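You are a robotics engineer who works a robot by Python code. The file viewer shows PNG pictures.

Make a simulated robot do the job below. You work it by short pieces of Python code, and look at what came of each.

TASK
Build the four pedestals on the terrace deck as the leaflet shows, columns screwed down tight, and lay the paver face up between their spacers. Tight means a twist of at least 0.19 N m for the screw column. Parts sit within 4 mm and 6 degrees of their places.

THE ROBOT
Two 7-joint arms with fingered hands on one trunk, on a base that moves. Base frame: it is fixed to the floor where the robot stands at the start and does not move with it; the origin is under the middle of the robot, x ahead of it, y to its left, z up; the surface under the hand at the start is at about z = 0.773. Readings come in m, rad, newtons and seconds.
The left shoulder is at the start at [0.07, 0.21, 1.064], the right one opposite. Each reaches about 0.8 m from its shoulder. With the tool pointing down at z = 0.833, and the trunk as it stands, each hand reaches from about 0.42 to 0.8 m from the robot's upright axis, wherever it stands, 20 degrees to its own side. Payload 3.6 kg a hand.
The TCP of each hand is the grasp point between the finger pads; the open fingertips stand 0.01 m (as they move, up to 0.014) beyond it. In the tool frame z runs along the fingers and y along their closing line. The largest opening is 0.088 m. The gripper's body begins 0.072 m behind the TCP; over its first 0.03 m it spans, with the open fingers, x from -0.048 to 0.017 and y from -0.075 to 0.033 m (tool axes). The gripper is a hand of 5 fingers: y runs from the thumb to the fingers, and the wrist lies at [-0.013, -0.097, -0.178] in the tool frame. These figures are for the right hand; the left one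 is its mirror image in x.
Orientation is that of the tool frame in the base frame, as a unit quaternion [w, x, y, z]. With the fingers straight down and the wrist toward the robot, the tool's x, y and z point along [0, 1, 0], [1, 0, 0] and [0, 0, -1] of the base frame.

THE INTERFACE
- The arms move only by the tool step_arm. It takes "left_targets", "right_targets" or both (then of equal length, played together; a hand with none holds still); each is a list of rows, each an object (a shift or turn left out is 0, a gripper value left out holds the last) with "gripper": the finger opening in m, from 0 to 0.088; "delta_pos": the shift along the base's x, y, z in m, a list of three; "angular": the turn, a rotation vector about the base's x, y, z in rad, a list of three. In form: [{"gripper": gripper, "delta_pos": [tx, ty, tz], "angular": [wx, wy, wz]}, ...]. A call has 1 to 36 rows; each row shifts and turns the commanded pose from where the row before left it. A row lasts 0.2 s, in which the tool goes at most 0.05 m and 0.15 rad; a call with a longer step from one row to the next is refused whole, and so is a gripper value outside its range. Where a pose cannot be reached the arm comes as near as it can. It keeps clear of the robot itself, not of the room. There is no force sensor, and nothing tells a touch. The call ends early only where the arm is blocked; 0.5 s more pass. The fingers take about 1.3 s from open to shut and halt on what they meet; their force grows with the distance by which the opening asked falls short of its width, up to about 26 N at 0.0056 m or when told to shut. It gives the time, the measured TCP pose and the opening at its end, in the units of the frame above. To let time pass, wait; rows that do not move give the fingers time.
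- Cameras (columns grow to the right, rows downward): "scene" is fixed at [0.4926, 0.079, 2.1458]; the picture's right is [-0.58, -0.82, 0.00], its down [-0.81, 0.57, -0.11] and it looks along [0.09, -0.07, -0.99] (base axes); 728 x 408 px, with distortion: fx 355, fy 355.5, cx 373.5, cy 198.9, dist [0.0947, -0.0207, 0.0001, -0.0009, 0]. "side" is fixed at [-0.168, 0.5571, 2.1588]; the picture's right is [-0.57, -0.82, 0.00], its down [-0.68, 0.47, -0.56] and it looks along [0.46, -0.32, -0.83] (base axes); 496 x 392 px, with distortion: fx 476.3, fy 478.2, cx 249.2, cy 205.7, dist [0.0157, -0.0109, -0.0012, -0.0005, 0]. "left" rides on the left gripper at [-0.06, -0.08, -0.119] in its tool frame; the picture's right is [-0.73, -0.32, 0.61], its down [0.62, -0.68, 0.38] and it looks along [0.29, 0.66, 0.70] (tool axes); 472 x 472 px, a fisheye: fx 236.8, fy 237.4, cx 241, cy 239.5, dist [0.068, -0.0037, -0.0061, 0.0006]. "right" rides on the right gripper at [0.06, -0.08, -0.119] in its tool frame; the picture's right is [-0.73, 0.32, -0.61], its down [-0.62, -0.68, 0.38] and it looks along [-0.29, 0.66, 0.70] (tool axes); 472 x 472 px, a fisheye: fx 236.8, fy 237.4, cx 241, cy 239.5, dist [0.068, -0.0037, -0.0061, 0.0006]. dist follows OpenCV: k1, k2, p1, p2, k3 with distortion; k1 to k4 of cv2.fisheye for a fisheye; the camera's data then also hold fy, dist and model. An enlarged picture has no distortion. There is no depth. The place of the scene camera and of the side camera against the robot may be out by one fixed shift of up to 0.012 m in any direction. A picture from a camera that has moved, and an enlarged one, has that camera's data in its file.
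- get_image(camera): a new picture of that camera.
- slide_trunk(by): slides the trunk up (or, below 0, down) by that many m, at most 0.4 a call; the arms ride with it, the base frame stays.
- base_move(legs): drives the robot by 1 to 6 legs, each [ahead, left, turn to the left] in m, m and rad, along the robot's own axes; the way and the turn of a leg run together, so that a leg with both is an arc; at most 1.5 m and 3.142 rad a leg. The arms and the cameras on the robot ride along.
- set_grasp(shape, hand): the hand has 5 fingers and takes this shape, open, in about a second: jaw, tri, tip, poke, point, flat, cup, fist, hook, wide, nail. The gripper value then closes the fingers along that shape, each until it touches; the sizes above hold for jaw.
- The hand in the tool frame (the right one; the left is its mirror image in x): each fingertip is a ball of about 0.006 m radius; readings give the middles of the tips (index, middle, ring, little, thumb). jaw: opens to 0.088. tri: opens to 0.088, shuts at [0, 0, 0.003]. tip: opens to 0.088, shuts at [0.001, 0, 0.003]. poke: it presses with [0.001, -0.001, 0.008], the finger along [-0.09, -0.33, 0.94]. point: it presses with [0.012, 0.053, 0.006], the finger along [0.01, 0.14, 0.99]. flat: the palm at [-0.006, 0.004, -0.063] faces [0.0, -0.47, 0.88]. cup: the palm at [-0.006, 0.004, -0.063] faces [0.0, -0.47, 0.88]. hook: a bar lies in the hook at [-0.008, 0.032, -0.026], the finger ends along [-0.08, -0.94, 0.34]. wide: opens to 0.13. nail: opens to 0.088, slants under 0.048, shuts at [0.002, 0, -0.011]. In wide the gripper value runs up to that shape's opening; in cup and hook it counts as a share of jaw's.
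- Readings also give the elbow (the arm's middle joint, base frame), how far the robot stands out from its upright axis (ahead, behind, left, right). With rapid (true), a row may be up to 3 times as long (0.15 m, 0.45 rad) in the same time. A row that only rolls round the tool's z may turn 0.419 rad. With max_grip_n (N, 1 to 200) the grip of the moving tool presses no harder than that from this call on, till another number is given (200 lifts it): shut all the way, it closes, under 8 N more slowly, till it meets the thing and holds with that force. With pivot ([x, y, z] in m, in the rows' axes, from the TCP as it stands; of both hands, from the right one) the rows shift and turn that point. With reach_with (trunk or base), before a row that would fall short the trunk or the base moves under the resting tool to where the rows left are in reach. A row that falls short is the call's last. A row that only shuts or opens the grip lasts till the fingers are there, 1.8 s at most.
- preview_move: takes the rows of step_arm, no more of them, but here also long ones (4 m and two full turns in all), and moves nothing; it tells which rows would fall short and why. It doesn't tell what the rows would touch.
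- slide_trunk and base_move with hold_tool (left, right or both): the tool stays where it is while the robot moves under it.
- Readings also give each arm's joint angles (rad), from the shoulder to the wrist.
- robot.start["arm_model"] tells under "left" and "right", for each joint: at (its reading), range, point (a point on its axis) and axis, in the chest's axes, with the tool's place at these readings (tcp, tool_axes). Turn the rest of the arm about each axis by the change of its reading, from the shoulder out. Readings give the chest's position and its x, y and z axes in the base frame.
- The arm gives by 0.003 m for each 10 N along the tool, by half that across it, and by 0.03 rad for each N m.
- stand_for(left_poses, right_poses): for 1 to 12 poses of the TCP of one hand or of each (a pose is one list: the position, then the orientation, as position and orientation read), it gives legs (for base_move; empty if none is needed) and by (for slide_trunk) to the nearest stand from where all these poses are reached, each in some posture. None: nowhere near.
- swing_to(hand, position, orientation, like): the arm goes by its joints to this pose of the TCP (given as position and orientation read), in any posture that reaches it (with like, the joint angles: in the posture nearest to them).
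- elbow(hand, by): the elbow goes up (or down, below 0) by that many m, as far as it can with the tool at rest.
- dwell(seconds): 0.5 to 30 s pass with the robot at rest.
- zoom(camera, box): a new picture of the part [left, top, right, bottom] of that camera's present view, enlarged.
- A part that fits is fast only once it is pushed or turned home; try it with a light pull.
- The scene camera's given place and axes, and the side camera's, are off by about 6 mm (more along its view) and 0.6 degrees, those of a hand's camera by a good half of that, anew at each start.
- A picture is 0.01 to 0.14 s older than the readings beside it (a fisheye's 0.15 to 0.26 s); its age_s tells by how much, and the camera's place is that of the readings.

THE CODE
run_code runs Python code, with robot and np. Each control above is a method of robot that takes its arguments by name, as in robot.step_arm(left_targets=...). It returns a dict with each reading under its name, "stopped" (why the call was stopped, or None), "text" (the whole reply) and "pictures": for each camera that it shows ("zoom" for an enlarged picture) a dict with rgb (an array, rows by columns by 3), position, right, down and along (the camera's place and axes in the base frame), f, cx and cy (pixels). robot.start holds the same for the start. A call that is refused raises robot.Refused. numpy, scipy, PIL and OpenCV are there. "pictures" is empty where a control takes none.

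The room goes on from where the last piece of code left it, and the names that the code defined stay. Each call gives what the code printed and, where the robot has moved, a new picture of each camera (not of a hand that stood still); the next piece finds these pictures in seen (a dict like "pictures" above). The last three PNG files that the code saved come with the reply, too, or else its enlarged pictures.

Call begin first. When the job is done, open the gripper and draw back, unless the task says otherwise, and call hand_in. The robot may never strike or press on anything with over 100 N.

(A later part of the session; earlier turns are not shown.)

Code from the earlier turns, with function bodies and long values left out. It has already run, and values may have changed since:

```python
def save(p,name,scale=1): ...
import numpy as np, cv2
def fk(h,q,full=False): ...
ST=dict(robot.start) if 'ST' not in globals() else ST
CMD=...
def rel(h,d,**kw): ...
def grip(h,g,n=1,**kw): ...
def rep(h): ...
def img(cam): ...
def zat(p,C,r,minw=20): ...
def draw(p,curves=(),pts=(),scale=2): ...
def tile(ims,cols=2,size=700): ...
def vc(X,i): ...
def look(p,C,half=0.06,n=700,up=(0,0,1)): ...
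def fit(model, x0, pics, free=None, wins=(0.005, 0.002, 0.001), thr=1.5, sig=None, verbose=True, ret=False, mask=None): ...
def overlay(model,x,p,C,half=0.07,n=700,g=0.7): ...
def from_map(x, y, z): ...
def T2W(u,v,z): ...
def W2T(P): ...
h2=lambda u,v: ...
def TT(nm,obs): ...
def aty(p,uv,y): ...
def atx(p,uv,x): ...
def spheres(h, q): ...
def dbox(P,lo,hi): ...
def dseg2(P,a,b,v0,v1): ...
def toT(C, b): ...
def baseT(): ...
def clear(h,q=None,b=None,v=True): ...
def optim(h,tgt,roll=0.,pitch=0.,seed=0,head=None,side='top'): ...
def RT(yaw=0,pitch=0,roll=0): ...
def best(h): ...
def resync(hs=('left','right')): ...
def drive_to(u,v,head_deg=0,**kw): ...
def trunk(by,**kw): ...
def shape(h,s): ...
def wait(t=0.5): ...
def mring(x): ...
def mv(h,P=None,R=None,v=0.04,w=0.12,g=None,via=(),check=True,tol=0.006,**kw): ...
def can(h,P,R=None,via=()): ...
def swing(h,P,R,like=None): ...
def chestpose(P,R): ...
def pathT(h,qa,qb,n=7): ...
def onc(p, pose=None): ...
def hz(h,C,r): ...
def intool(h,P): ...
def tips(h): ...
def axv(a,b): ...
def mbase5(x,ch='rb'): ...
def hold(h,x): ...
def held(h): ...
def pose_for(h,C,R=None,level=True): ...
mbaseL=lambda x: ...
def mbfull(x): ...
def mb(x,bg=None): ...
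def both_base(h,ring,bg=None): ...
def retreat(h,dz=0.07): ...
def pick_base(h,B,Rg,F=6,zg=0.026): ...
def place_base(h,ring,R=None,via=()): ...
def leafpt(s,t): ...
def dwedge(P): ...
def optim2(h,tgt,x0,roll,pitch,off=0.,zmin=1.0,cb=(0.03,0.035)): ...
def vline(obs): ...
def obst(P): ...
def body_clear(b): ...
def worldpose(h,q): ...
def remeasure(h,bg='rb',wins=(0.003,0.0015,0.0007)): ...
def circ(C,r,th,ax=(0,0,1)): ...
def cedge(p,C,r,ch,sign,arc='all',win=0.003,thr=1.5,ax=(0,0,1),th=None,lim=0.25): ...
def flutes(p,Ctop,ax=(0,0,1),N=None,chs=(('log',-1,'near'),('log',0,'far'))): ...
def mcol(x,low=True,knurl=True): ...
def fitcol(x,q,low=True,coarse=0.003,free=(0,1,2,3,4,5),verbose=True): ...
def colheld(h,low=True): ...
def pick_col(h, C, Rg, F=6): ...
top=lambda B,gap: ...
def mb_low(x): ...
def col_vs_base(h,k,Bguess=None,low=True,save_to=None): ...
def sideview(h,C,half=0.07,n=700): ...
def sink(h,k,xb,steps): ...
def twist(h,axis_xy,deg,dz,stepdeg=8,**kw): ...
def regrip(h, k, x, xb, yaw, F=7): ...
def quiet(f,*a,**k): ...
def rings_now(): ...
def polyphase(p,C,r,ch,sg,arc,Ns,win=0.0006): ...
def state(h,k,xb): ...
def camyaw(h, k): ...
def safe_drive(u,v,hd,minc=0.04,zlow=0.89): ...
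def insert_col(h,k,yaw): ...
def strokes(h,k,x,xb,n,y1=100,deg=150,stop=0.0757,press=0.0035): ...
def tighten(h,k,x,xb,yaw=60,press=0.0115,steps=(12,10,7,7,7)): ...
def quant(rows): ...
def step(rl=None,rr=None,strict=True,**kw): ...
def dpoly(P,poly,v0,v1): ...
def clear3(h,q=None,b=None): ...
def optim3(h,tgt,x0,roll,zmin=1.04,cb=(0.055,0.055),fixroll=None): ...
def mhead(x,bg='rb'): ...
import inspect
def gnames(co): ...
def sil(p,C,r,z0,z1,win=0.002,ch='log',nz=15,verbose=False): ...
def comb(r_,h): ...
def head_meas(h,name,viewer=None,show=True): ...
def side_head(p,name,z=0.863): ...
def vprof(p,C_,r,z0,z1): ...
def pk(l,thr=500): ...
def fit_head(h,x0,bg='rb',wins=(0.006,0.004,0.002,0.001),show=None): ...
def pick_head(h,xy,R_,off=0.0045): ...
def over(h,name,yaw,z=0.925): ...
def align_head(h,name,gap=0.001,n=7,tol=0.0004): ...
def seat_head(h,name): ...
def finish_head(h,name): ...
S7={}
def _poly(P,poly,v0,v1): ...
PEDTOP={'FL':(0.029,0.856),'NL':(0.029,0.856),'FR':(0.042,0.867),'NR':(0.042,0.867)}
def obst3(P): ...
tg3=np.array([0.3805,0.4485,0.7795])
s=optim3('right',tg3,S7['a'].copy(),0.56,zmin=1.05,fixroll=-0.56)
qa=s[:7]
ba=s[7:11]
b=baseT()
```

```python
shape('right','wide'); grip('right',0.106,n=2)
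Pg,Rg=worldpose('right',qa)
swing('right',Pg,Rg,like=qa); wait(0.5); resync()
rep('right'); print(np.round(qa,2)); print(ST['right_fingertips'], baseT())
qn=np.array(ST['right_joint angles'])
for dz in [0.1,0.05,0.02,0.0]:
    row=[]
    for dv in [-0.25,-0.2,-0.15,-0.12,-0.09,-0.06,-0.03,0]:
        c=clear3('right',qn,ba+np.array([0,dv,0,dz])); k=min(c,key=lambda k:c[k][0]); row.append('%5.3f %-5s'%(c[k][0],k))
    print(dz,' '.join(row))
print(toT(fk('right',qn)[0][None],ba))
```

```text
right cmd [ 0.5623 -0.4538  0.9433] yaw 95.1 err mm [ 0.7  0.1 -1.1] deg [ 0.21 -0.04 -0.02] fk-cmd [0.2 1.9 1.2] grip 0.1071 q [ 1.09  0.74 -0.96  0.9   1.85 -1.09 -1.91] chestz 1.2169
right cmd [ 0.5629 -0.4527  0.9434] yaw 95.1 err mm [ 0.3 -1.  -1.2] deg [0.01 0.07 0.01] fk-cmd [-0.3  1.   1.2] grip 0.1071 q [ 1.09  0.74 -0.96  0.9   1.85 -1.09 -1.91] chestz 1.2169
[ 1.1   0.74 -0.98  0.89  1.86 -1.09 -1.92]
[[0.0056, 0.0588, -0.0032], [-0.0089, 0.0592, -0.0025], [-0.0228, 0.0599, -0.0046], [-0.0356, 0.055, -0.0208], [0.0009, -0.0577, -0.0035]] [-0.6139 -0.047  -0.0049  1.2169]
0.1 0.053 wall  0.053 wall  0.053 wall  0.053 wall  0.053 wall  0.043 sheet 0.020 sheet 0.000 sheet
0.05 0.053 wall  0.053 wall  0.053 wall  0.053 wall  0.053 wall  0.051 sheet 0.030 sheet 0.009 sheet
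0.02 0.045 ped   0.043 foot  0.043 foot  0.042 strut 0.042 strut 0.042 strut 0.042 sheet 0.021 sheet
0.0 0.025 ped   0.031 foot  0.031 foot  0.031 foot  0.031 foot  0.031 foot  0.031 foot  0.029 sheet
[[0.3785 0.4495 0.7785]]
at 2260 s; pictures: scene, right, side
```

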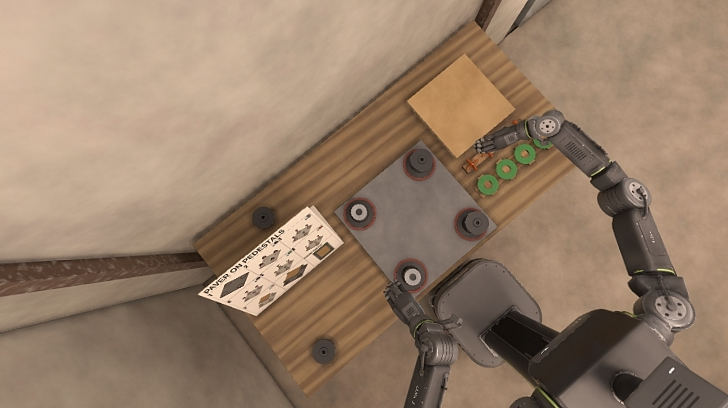

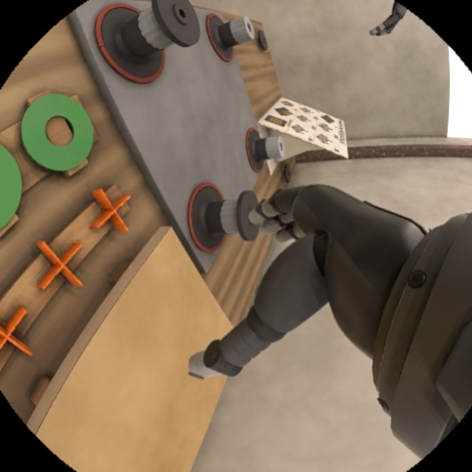

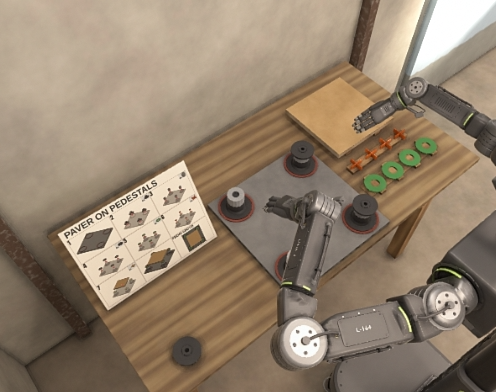

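```python
def chk_drive(u,v,hd,z=None,minc=0.03):
    b0=np.array(baseT()); b1=np.array([u,v,np.radians(hd),b0[3] if z is None else z]); worst={}
    for t in np.linspace(0,1,15):
        b=b0+(b1-b0)*t
        for h in('left','right'):
            for k,(d,nm) in clear3(h,None,b).items():
                if k not in worst or d<worst[k][0]: worst[k]=(d,h,nm)
        bc=min(body_clear(b))
        if 'body' not in worst or bc<worst['body'][0]: worst['body']=(round(float(bc),3),)
    print(worst)
    return min(w[0] for w in worst.values())>=minc
hd=np.degrees(ba[2])
assert chk_drive(-0.55,0.02,hd); _=drive_to(-0.55,0.02,hd)
assert chk_drive(ba[0]-0.01,ba[1]-0.15,hd); _=drive_to(ba[0]-0.01,ba[1]-0.15,hd)
resync(); rep('right'); print(baseT(), W2T(CMD['right'][0]))
```

```text
{'sheet': (0.055, 'right', 'tips'), 'strut': (0.098, 'right', 'tips'), 'foot': (0.166, 'right', 'tips'), 'ped': (0.066, 'right', 'thumb'), 'wall': (0.273, 'right', 'wrist'), 'body': (0.275,)}
base now [-0.5506  0.0219] head 40.27 z 1.2178
{'sheet': (-0.027, 'right', 'palm'), 'strut': (0.04, 'right', 'tips'), 'foot': (0.165, 'right', 'tips'), 'ped': (0.079, 'right', 'thumb'), 'wall': (0.064, 'right', 'wrist'), 'body': (0.065,)}
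Traceback (most recent call last):
  File "code133", line 15, in <module>
    assert chk_drive(ba[0]-0.01,ba[1]-0.15,hd); _=drive_to(ba[0]-0.01,ba[1]-0.15,hd)
           ~~~~~~~~~^^^^^^^^^^^^^^^^^^^^^^^^^^
AssertionError
at 2263 s; pictures: scene, right, left, side
```

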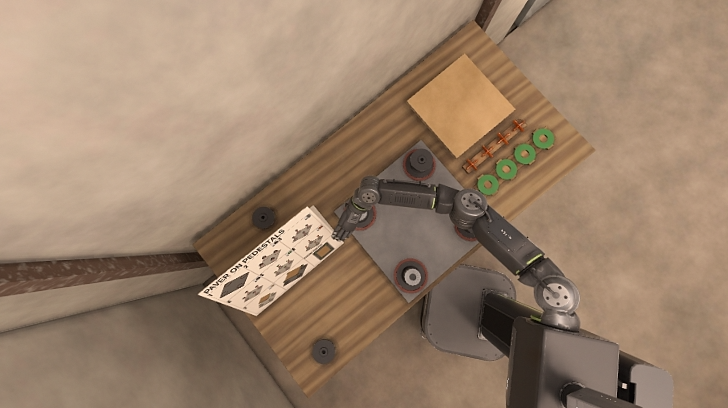

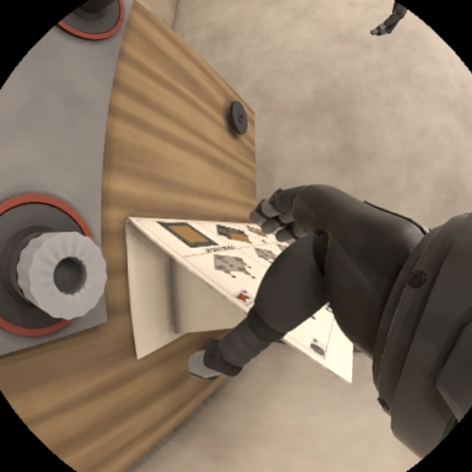

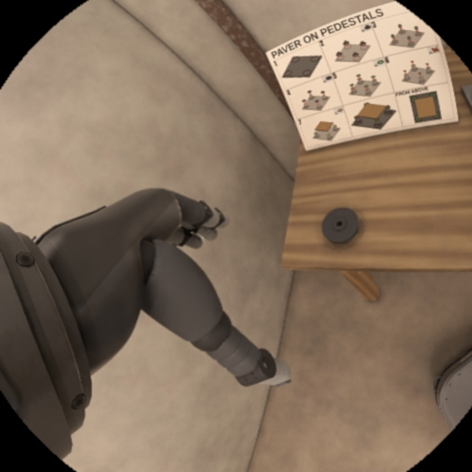

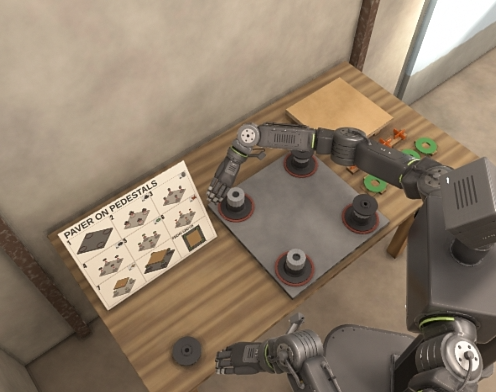

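```python
for (u_,v_) in [(-0.52,-0.05),(-0.34,-0.05),(ba[0]-0.005,ba[1]-0.15)]:
    assert chk_drive(u_,v_,hd); _=drive_to(u_,v_,hd)
resync(); rep('right'); print(baseT(), W2T(CMD['right'][0]))
```

```text
{'sheet': (0.054, 'right', 'tips'), 'strut': (0.095, 'right', 'tips'), 'foot': (0.166, 'right', 'tips'), 'ped': (0.078, 'right', 'tips'), 'wall': (0.244, 'right', 'wrist'), 'body': (0.245,)}
base now [-0.5198 -0.0506] head 40.02 z 1.2161
{'sheet': (0.066, 'right', 'fing'), 'strut': (0.147, 'right', 'tips'), 'foot': (0.187, 'right', 'tips'), 'ped': (0.076, 'right', 'tips'), 'wall': (0.064, 'right', 'wrist'), 'body': (0.065,)}
base now [-0.3395 -0.0482] head 39.94 z 1.2174
{'sheet': (0.054, 'right', 'palm'), 'strut': (0.1, 'right', 'fing'), 'foot': (0.169, 'right', 'tips'), 'ped': (0.165, 'right', 'fing'), 'wall': (0.059, 'right', 'wrist'), 'body': (0.06,)}
base now [-0.3347  0.1064] head 40.16 z 1.2163
right cmd [0.8339 0.2297 0.9429] yaw 135.5 err mm [ 1.2 -0.6 -0.6] deg [ 0.    0.06 -0.04] fk-cmd [-1.2  0.6  0.6] grip 0.1071 q [ 1.09  0.74 -0.96  0.91  1.85 -1.09 -1.91] chestz 1.2163
[-0.3347  0.1064  0.7009  1.2163] [0.3738 0.2999 0.9429]
at 2269 s; pictures: scene, right, left, side
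```

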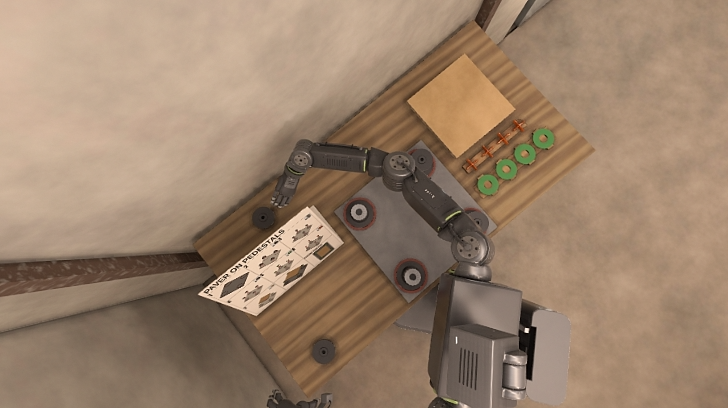

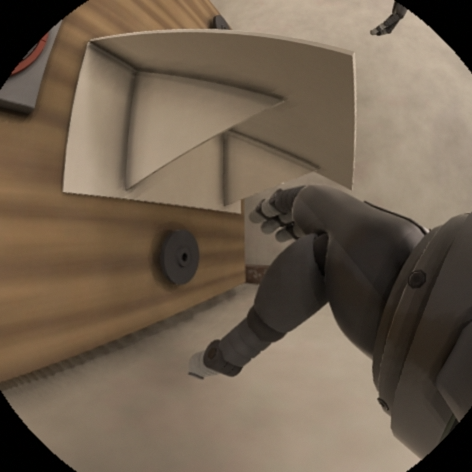

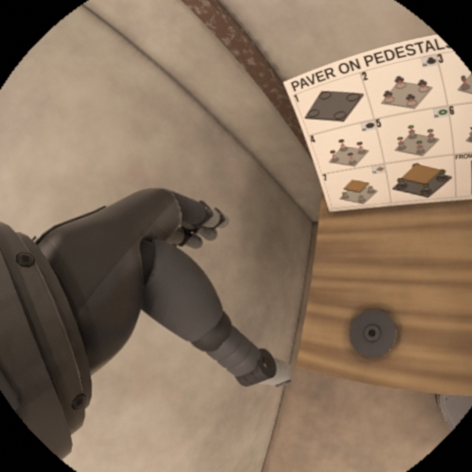

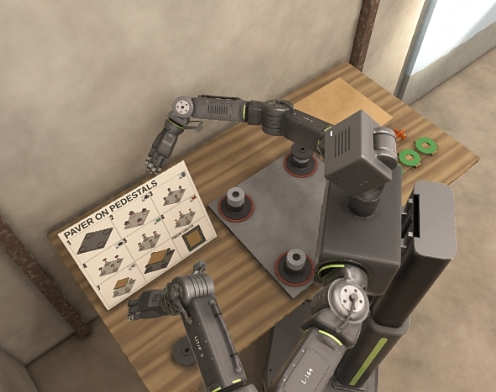

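```python
def leaf_curves():
    L=lambda a,b:np.array([T2W(*(np.array(a)+(np.array(b)-np.array(a))*t)) for t in np.linspace(0,1,25)])
    return [L((0.105,0.27,0.769),(0.256,0.27,1.029)),L((0.256,0.27,1.029),(0.256,0.69,1.029)),L((0.105,0.27,0.769),(0.298,0.27,0.769)),L((0.298,0.27,0.769),(0.298,0.69,0.769)),L((0.21,0.35,0.95),(0.292,0.35,0.769))]
assert chk_drive(*baseT()[:2],np.degrees(baseT()[2]),z=1.075)
trunk(-0.08); resync(); rep('right')
pw,pz=hz('right',T2W(0.38,0.448,0.78),0.08)
save(draw(pw,leaf_curves()),'b.png')
x3h=fit(lambda x:mhead(x),np.array([0.8298,0.3784,0.7822,0,0]),[pz],wins=(0.008,0.004,0.002,0.001))
print(W2T(x3h[:3]))
save(overlay(lambda x:mhead(x),x3h,pz,x3h[:3],0.07),'a.png')
```

```text
{'sheet': (0.055, 'right', 'palm'), 'strut': (0.043, 'right', 'fing'), 'foot': (0.041, 'right', 'tips'), 'ped': (0.089, 'right', 'elbow'), 'wall': (0.058, 'right', 'wrist'), 'body': (0.059,)}
chest z 1.137
right cmd [0.8334 0.2301 0.8635] yaw 135.6 err mm [ 0.3 -0.   0.2] deg [ 0.07  0.01 -0.02] fk-cmd [-0.3  0.  -0.2] grip 0.1071 q [ 1.09  0.74 -0.96  0.9   1.85 -1.09 -1.91] chestz 1.137
fit [ 0.8279  0.3757  0.7804 -0.     -0.0002] n 275 inl 274 med mm 0.06
[0.3791 0.4459 0.7804]
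at 2270 s; pictures: scene, right, left, side, b.png, a.png
```

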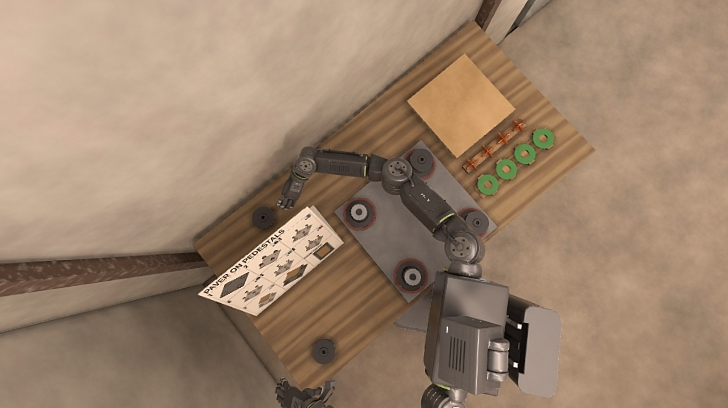

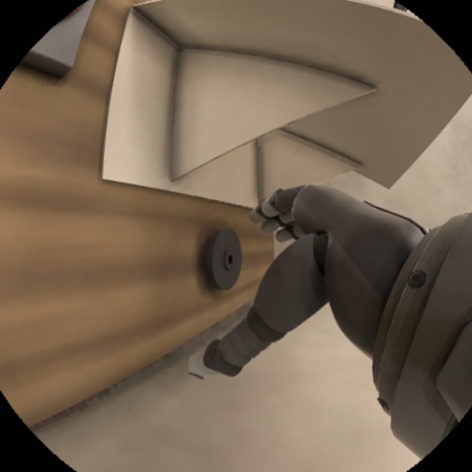

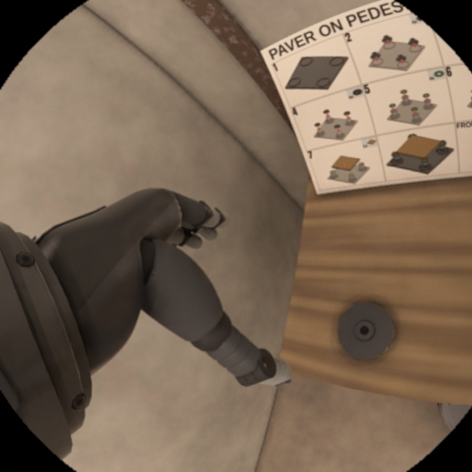

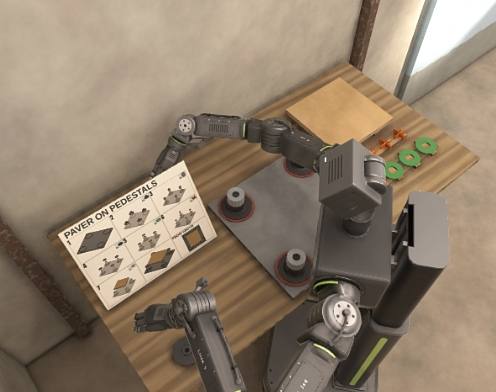

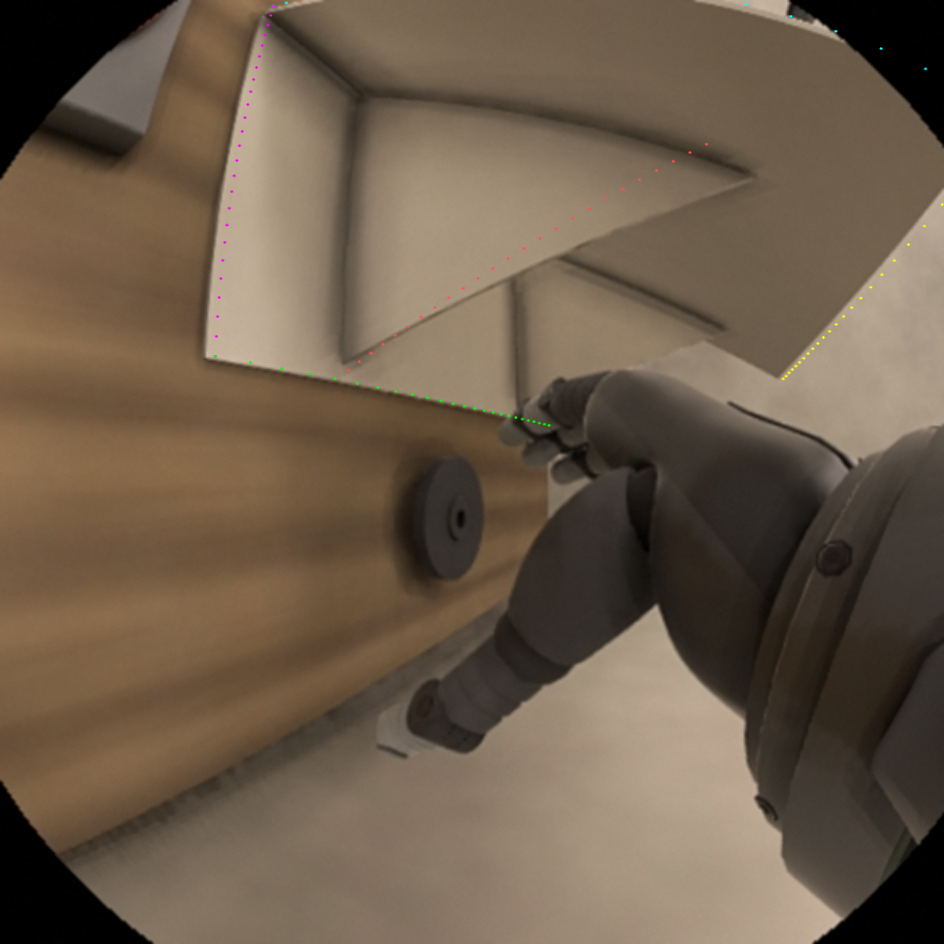

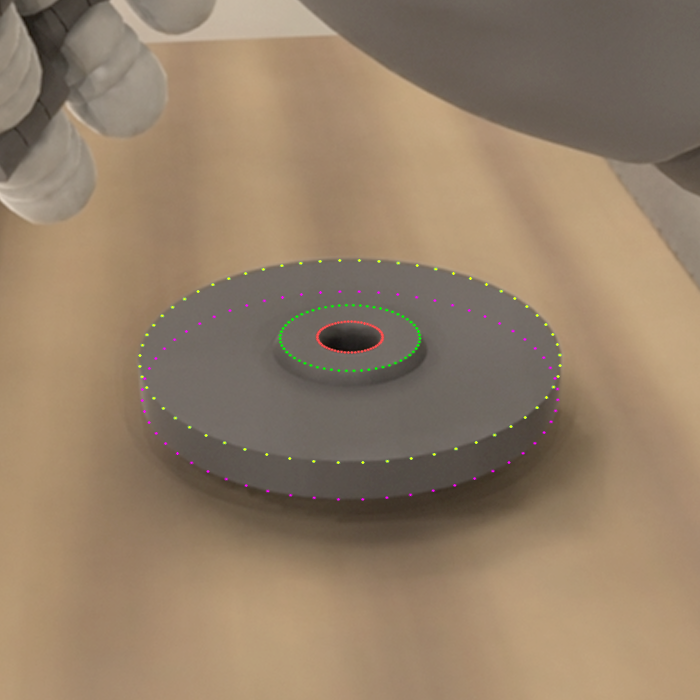

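```python
def obst3(P):
    P=np.atleast_2d(P)
    sheet=_poly(P,[(0.105,0.769),(0.256,1.029),(0.26,1.026),(0.109,0.769)],0.267,0.69)
    strut=_poly(P,[(0.105,0.769),(0.224,0.97),(0.292,0.769)],0.346,0.62)
    foot=dbox(P,np.array((0.105,0.267,0.7)),np.array((0.298,0.69,0.769)))
    ped=np.full(len(P),9.)
    for k,(r,z) in PEDTOP.items():
        u=0.1523*(1 if k[0]=='F' else -1); v=0.1523*(1 if k[1]=='L' else -1)
        ped=np.minimum(ped,np.hypot(np.maximum(np.hypot(P[:,0]-u,P[:,1]-v)-r,0),np.maximum(P[:,2]-z,0)))
    return dict(sheet=sheet,strut=strut,foot=foot,ped=ped,wall=0.488-P[:,0])
trunk(0.800-CMD['right'][0][2]); resync(); rep('right')
b=baseT(); t=W2T(CMD['right'][0]); print(b,t)
du=0.379-t[0]; dv=0.446-t[1]
assert chk_drive(b[0]+du,b[1]+dv-0.05,hd); _=drive_to(b[0]+du,b[1]+dv-0.05,hd)
resync(); rep('right'); print(baseT(), W2T(CMD['right'][0]))
x3h=fit_head('right',x3h,show=(ims:=[])); print(W2T(x3h[:3]))
p_=img('side'); 
ims.append(look(zat(p_,T2W(0.26,0.27,1.0),0.2),T2W(0.26,0.27,1.0),0.2))
save(tile(ims),'a.png')
```

```text
chest z 1.0749
right cmd [0.8327 0.23   0.8005] yaw 135.5 err mm [ 0.9  0.4 -0.3] deg [ 0.07  0.05 -0.06] fk-cmd [-0.9 -0.4  0.3] grip 0.1071 q [ 1.08  0.74 -0.96  0.9   1.84 -1.09 -1.91] chestz 1.0749
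[-0.3358  0.1067  0.7009  1.0749] [0.3726 0.3002 0.8005]
{'sheet': (0.054, 'right', 'fore'), 'strut': (0.034, 'right', 'fing'), 'foot': (0.039, 'right', 'tips'), 'ped': (0.065, 'right', 'fore'), 'wall': (0.053, 'right', 'wrist'), 'body': (0.054,)}
base now [-0.3276  0.2018] head 40.10 z 1.0744
right cmd [0.8332 0.3249 0.7997] yaw 135.5 err mm [ 0.5 -0.1 -0.3] deg [ 0.06  0.02 -0.03] fk-cmd [-0.5  0.1  0.3] grip 0.1071 q [ 1.08  0.74 -0.96  0.9   1.84 -1.09 -1.91] chestz 1.0744
[-0.3276  0.2018  0.7     1.0744] [0.3804 0.3948 0.7997]
fit [ 0.8279  0.3748  0.7814 -0.0002 -0.0002] n 265 inl 264 med mm 0.05
[0.3789 0.445  0.7814]
at 2273 s; pictures: scene, right, left, side, a.png
```

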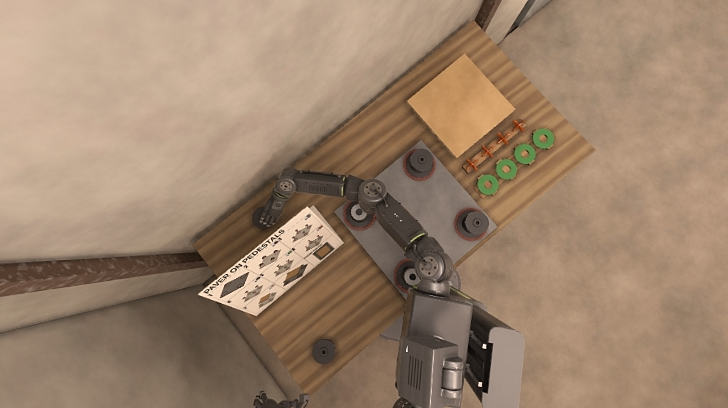

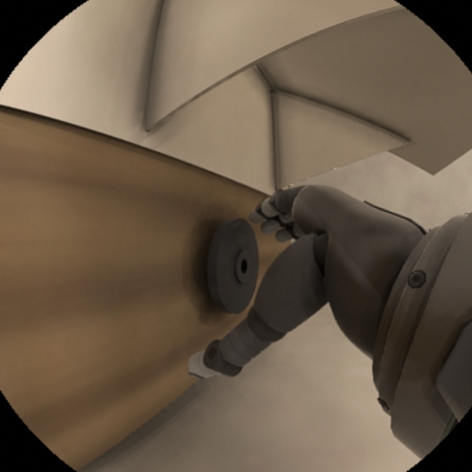

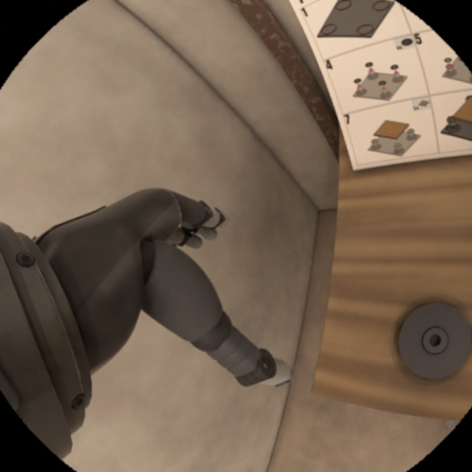

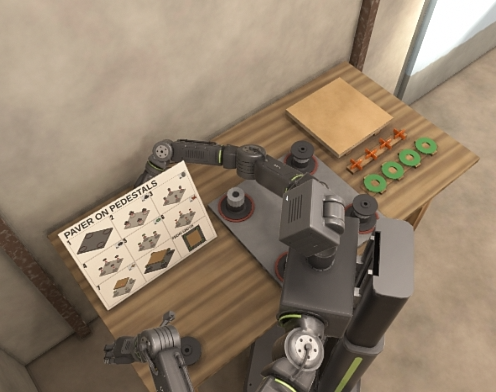

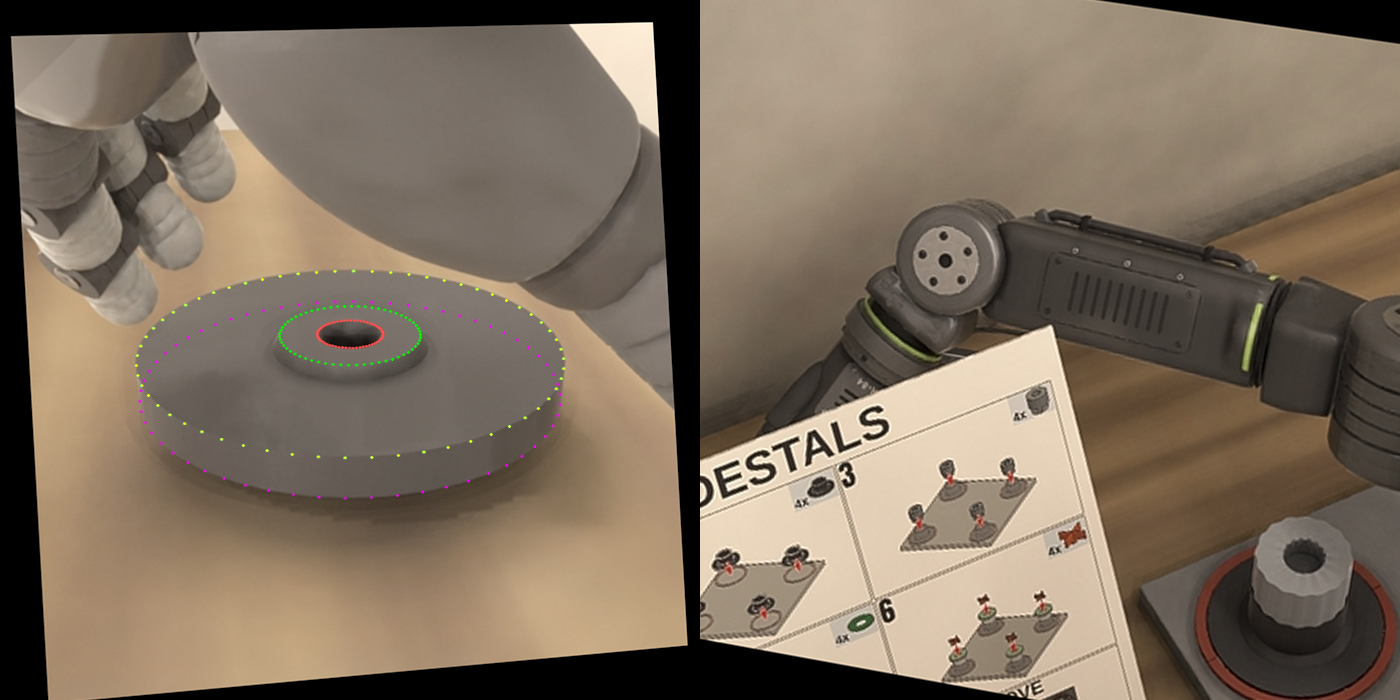

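```python
def tp3(x_): return np.array([x_[0],x_[1],x_[2]-0.004])-CMD['right'][1]@np.array([-0.001,0,0.003])
b=baseT(); d=W2T(tp3(x3h))-W2T(CMD['right'][0]); print(d)
assert chk_drive(b[0]+d[0],b[1]+d[1],hd,minc=0.017); _=drive_to(b[0]+d[0],b[1]+d[1],hd)
resync(); rep('right'); print(baseT(), W2T(CMD['right'][0]),clear3('right'))
x3h=fit_head('right',x3h,show=(ims:=[])); print(tp3(x3h)-CMD['right'][0])
p_=img('side'); 
ims.append(look(zat(p_,T2W(0.26,0.27,1.0),0.2),T2W(0.26,0.27,1.0),0.2))
p_=img('scene'); 
ims.append(look(zat(p_,T2W(0.26,0.27,1.0),0.2),T2W(0.26,0.27,1.0),0.2,up=(1,0,0)))
save(tile(ims),'a.png')
print(CMD['right'][1].round(3))
```

```text
[-0.0033  0.0485 -0.0203]
{'sheet': (0.021, 'right', 'fore'), 'strut': (0.038, 'right', 'fing'), 'foot': (0.043, 'right', 'tips'), 'ped': (0.059, 'right', 'elbow'), 'wall': (0.051, 'right', 'wrist'), 'body': (0.052,)}
base now [-0.3311  0.2498] head 40.04 z 1.0748
right cmd [0.8268 0.3717 0.7999] yaw 135.4 err mm [ 1.1 -0.1 -0.5] deg [0.06 0.01 0.  ] fk-cmd [-1.1  0.1  0.5] grip 0.1071 q [ 1.08  0.74 -0.96  0.9   1.84 -1.09 -1.91] chestz 1.0748
[-0.3311  0.2498  0.6989  1.0748] [0.3776 0.442  0.7999] {'sheet': (0.021, 'fore'), 'strut': (0.038, 'fing'), 'foot': (0.043, 'tips'), 'ped': (0.06, 'elbow'), 'wall': (0.054, 'wrist')}
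fit [ 0.828   0.375   0.7814 -0.0002  0.0003] n 269 inl 266 med mm 0.04
[-0.0005  0.0016 -0.0204]
[[-0.596 -0.713  0.37 ]
 [-0.603  0.702  0.379]
 [-0.53   0.002 -0.848]]
at 2275 s; pictures: scene, right, left, side, a.png
```

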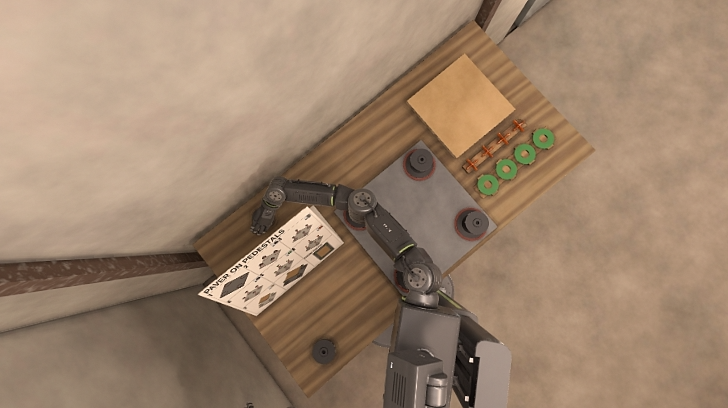

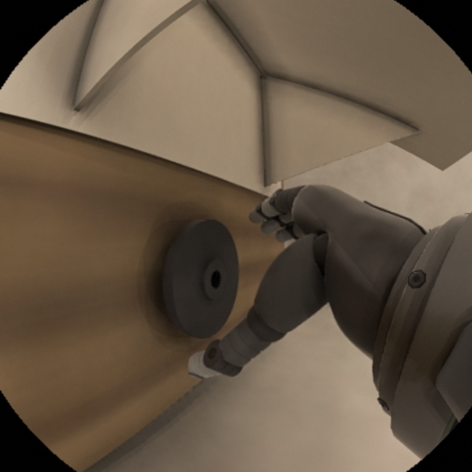

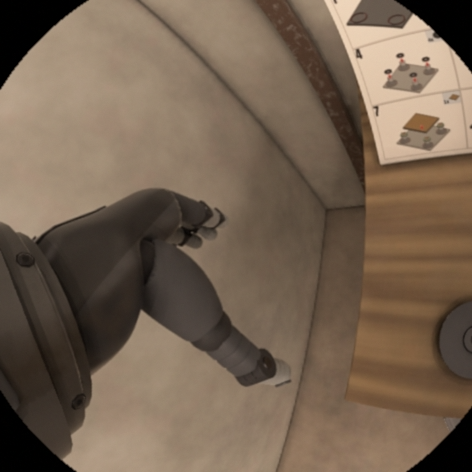

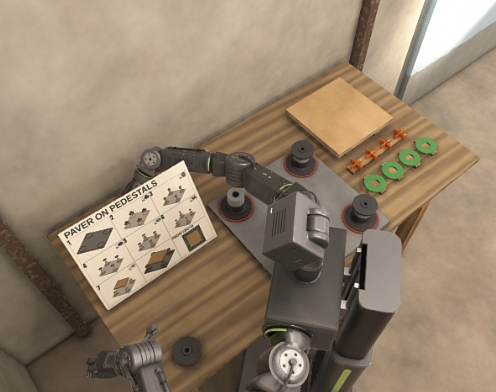

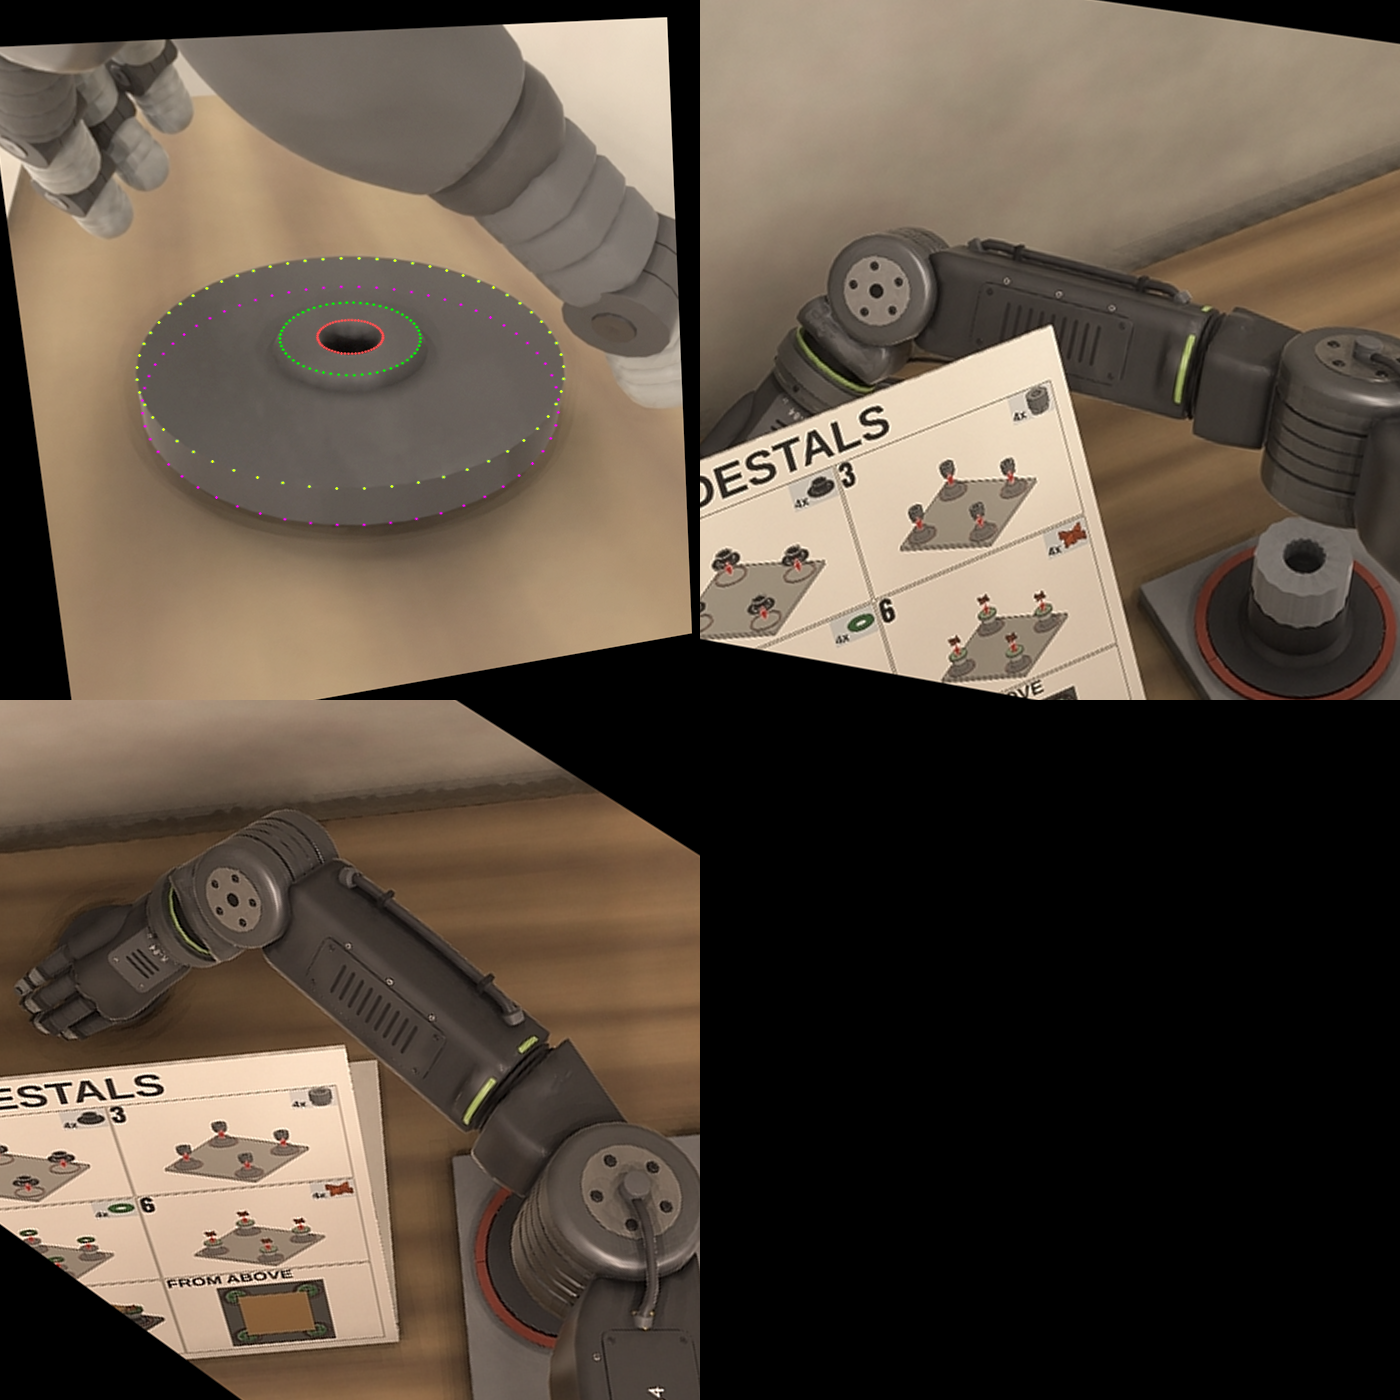

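```python
trunk(-0.0195); resync(); rep('right')
x3h=fit_head('right',x3h,wins=(0.004,0.002,0.001),show=(ims:=[])); d=tp3(x3h)-CMD['right'][0]; print(d)
rel('right',d,v=0.003); wait(0.5); rep('right'); print(clear3('right'))
x3h=fit_head('right',x3h,wins=(0.004,0.002,0.001),show=ims); d=tp3(x3h)-CMD['right'][0]; print(d)
grip('right',0.093,n=2); wait(0.5); rep('right')
x3h=fit_head('right',x3h,wins=(0.004,0.002,0.001),show=ims); d=tp3(x3h)-CMD['right'][0]; print(d)
for t_ in ST['right_fingertips']:
    w=CMD['right'][0]+CMD['right'][1]@np.array(t_)-x3h[:3]; print(np.round([np.hypot(*w[:2])*1e3,np.degrees(np.arctan2(w[1],w[0])),w[2]*1e3+4],1))
save(tile(ims),'a.png')
```

```text
chest z 1.0552
right cmd [0.8267 0.3708 0.7811] yaw 135.4 err mm [-0.5  0.1 -0.4] deg [0.07 0.03 0.02] fk-cmd [ 0.5 -0.1  0.4] grip 0.1071 q [ 1.08  0.74 -0.96  0.91  1.84 -1.09 -1.91] chestz 1.0552
fit [ 0.8278  0.375   0.7813 -0.0004  0.0002] n 237 inl 233 med mm 0.04
[-0.0006  0.0025 -0.0018]
right cmd [0.8261 0.3733 0.7793] yaw 135.4 err mm [-0.1  1.5 -1.7] deg [0.07 0.03 0.02] fk-cmd [-0.4  0.3 -0.2] grip 0.1071 q [ 1.08  0.73 -0.96  0.9   1.84 -1.09 -1.91] chestz 1.0552
{'sheet': (0.028, 'fore'), 'strut': (0.031, 'fing'), 'foot': (0.031, 'fing'), 'ped': (0.039, 'elbow'), 'wall': (0.054, 'wrist')}
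fit [ 0.8283  0.3751  0.782  -0.0002  0.0002] n 229 inl 227 med mm 0.04
[0.0006 0.     0.0008]
right cmd [0.8261 0.3733 0.7793] yaw 135.4 err mm [-0.1  1.5 -1.7] deg [0.07 0.03 0.02] fk-cmd [-0.4  0.3 -0.2] grip 0.0944 q [ 1.08  0.73 -0.96  0.9   1.84 -1.09 -1.91] chestz 1.0552
fit [ 0.8284  0.3751  0.782  -0.0004  0.0002] n 235 inl 231 med mm 0.04
[0.0006 0.     0.0007]
[ 53.  143.1  -2. ]
[ 53.6 128.9   4.6]
[ 56.2 118.9  14.6]
[ 54.7 115.6  36. ]
[ 52.9 -47.5   1.2]
at 2279 s; pictures: scene, right, left, side, a.png
```

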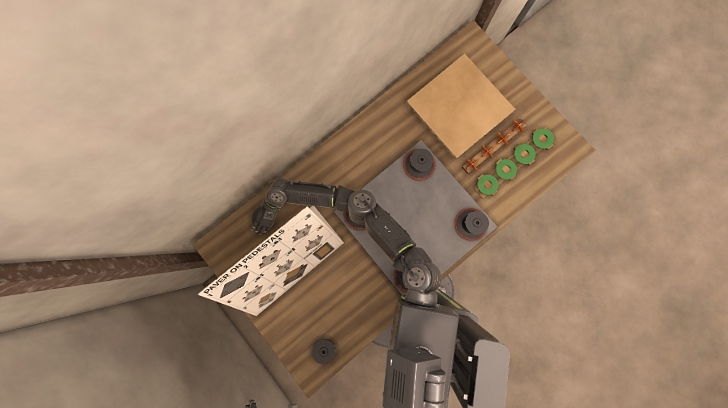

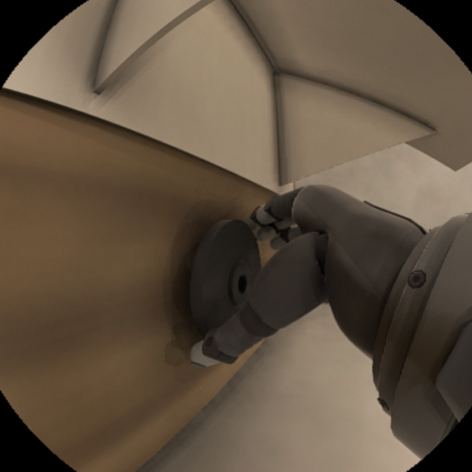

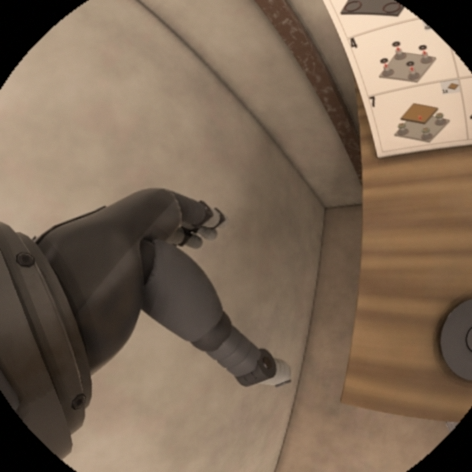

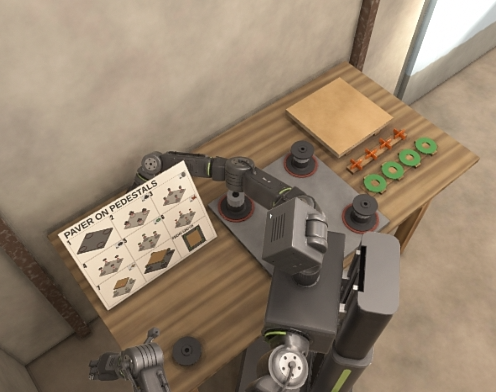

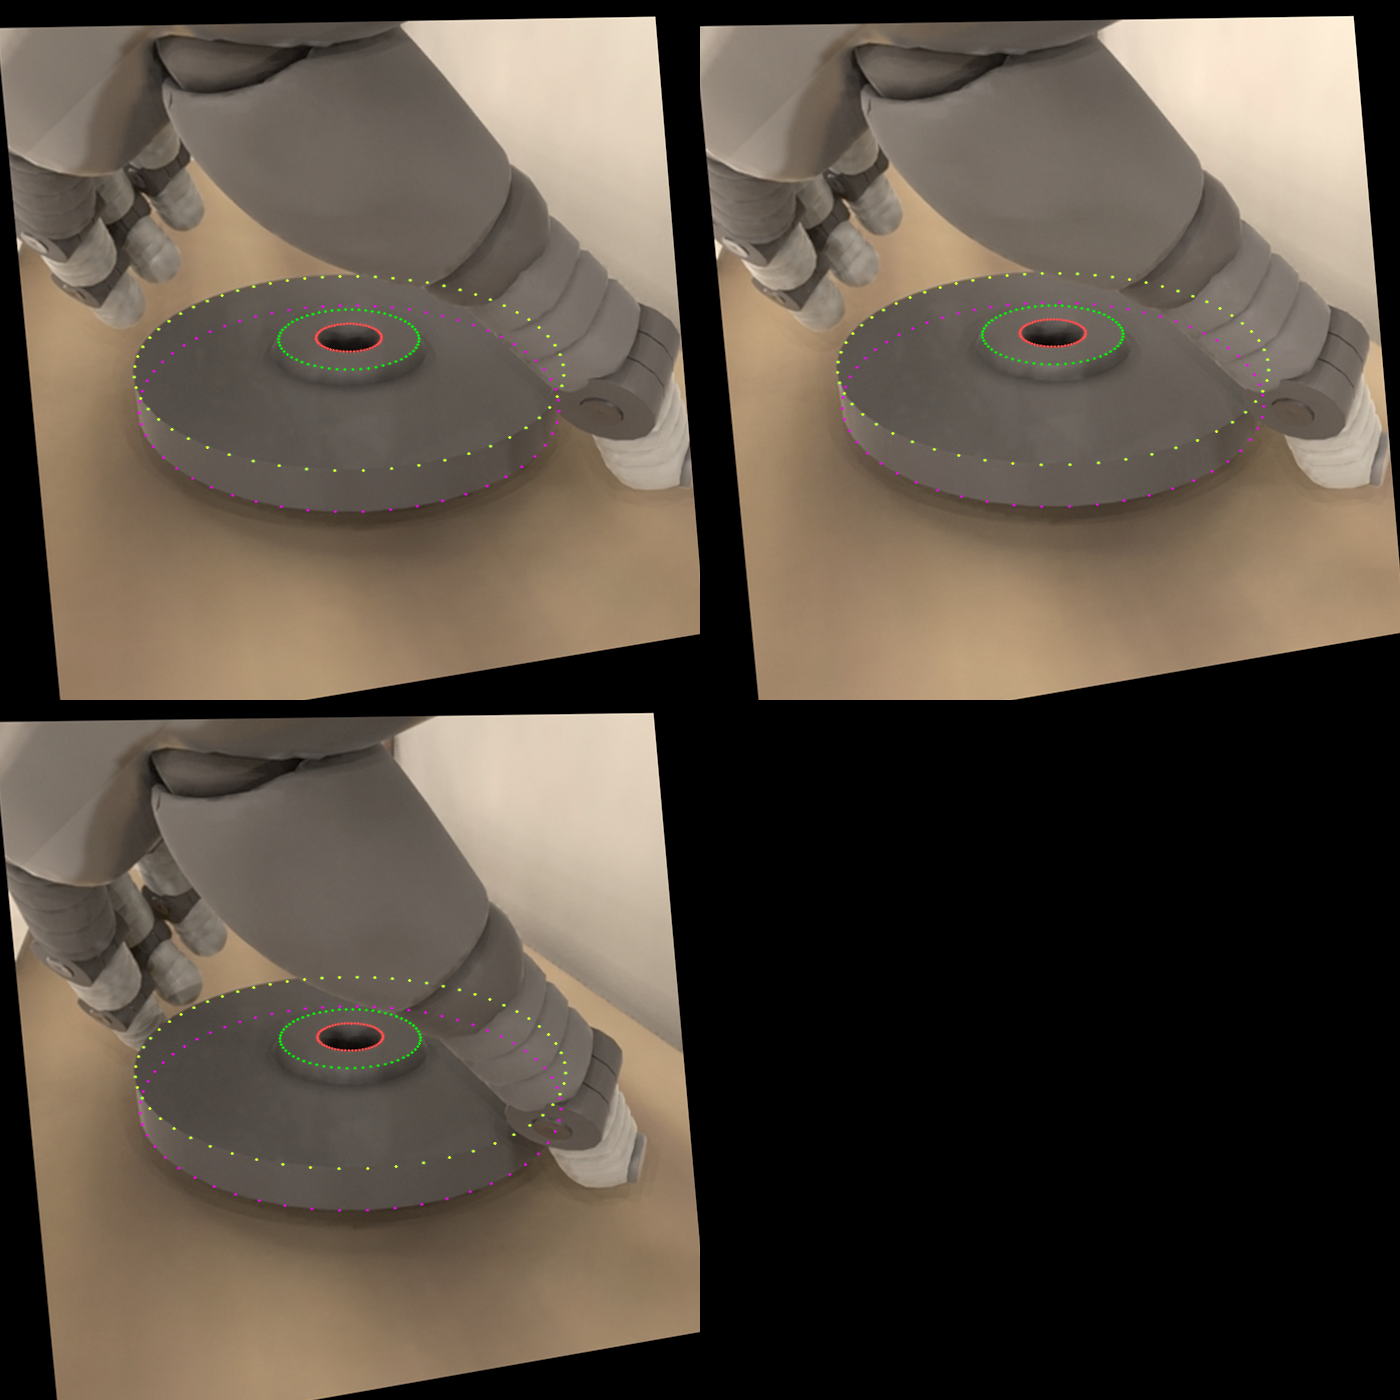

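```python
def tipinfo(h,x_):
    for t_ in ST[h+'_fingertips']:
        w=CMD[h][0]+CMD[h][1]@np.array(t_)-x_[:3]; print('  ',np.round([np.hypot(*w[:2])*1e3,np.degrees(np.arctan2(w[1],w[0])),w[2]*1e3+4],1))
rel('right',[0.0004,0,0.0007],v=0.002)
grip('right',0.07,n=3,max_grip_n=5); wait(0.7); rep('right')
x3g=fit_head('right',x3h,wins=(0.004,0.002,0.001),show=(ims:=[])); tipinfo('right',x3g)
grip('right',0.07,n=2,max_grip_n=10); wait(0.5)
x3g=fit_head('right',x3g,wins=(0.004,0.002,0.001),show=ims); tipinfo('right',x3g)
save(tile(ims),'a.png')
```

```text
right cmd [0.8265 0.3733 0.78  ] yaw 135.4 err mm [ 0.7 -0.4 -1. ] deg [0.07 0.03 0.02] fk-cmd [ 0.1 -0.8  0.5] grip 0.0819 q [ 1.08  0.73 -0.95  0.9   1.84 -1.09 -1.91] chestz 1.0552
fit [ 0.8289  0.3765  0.7816 -0.0012 -0.0001] n 195 inl 187 med mm 0.04
   [ 45.9 143.4  -2.9]
   [ 45.8 129.    3.7]
   [ 44.  114.3  15.2]
   [ 43.7 107.5  32.1]
   [ 46.1 -47.9   0.6]
fit [ 0.8282  0.3776  0.7817 -0.0002 -0.0004] n 196 inl 191 med mm 0.05
   [ 46.7 143.6  -3. ]
   [ 44.5 129.2   3.6]
   [ 42.8 114.   15. ]
   [ 44.4 108.9  31. ]
   [ 47.  -47.1   0.3]
at 2282 s; pictures: scene, right, side, a.png
```

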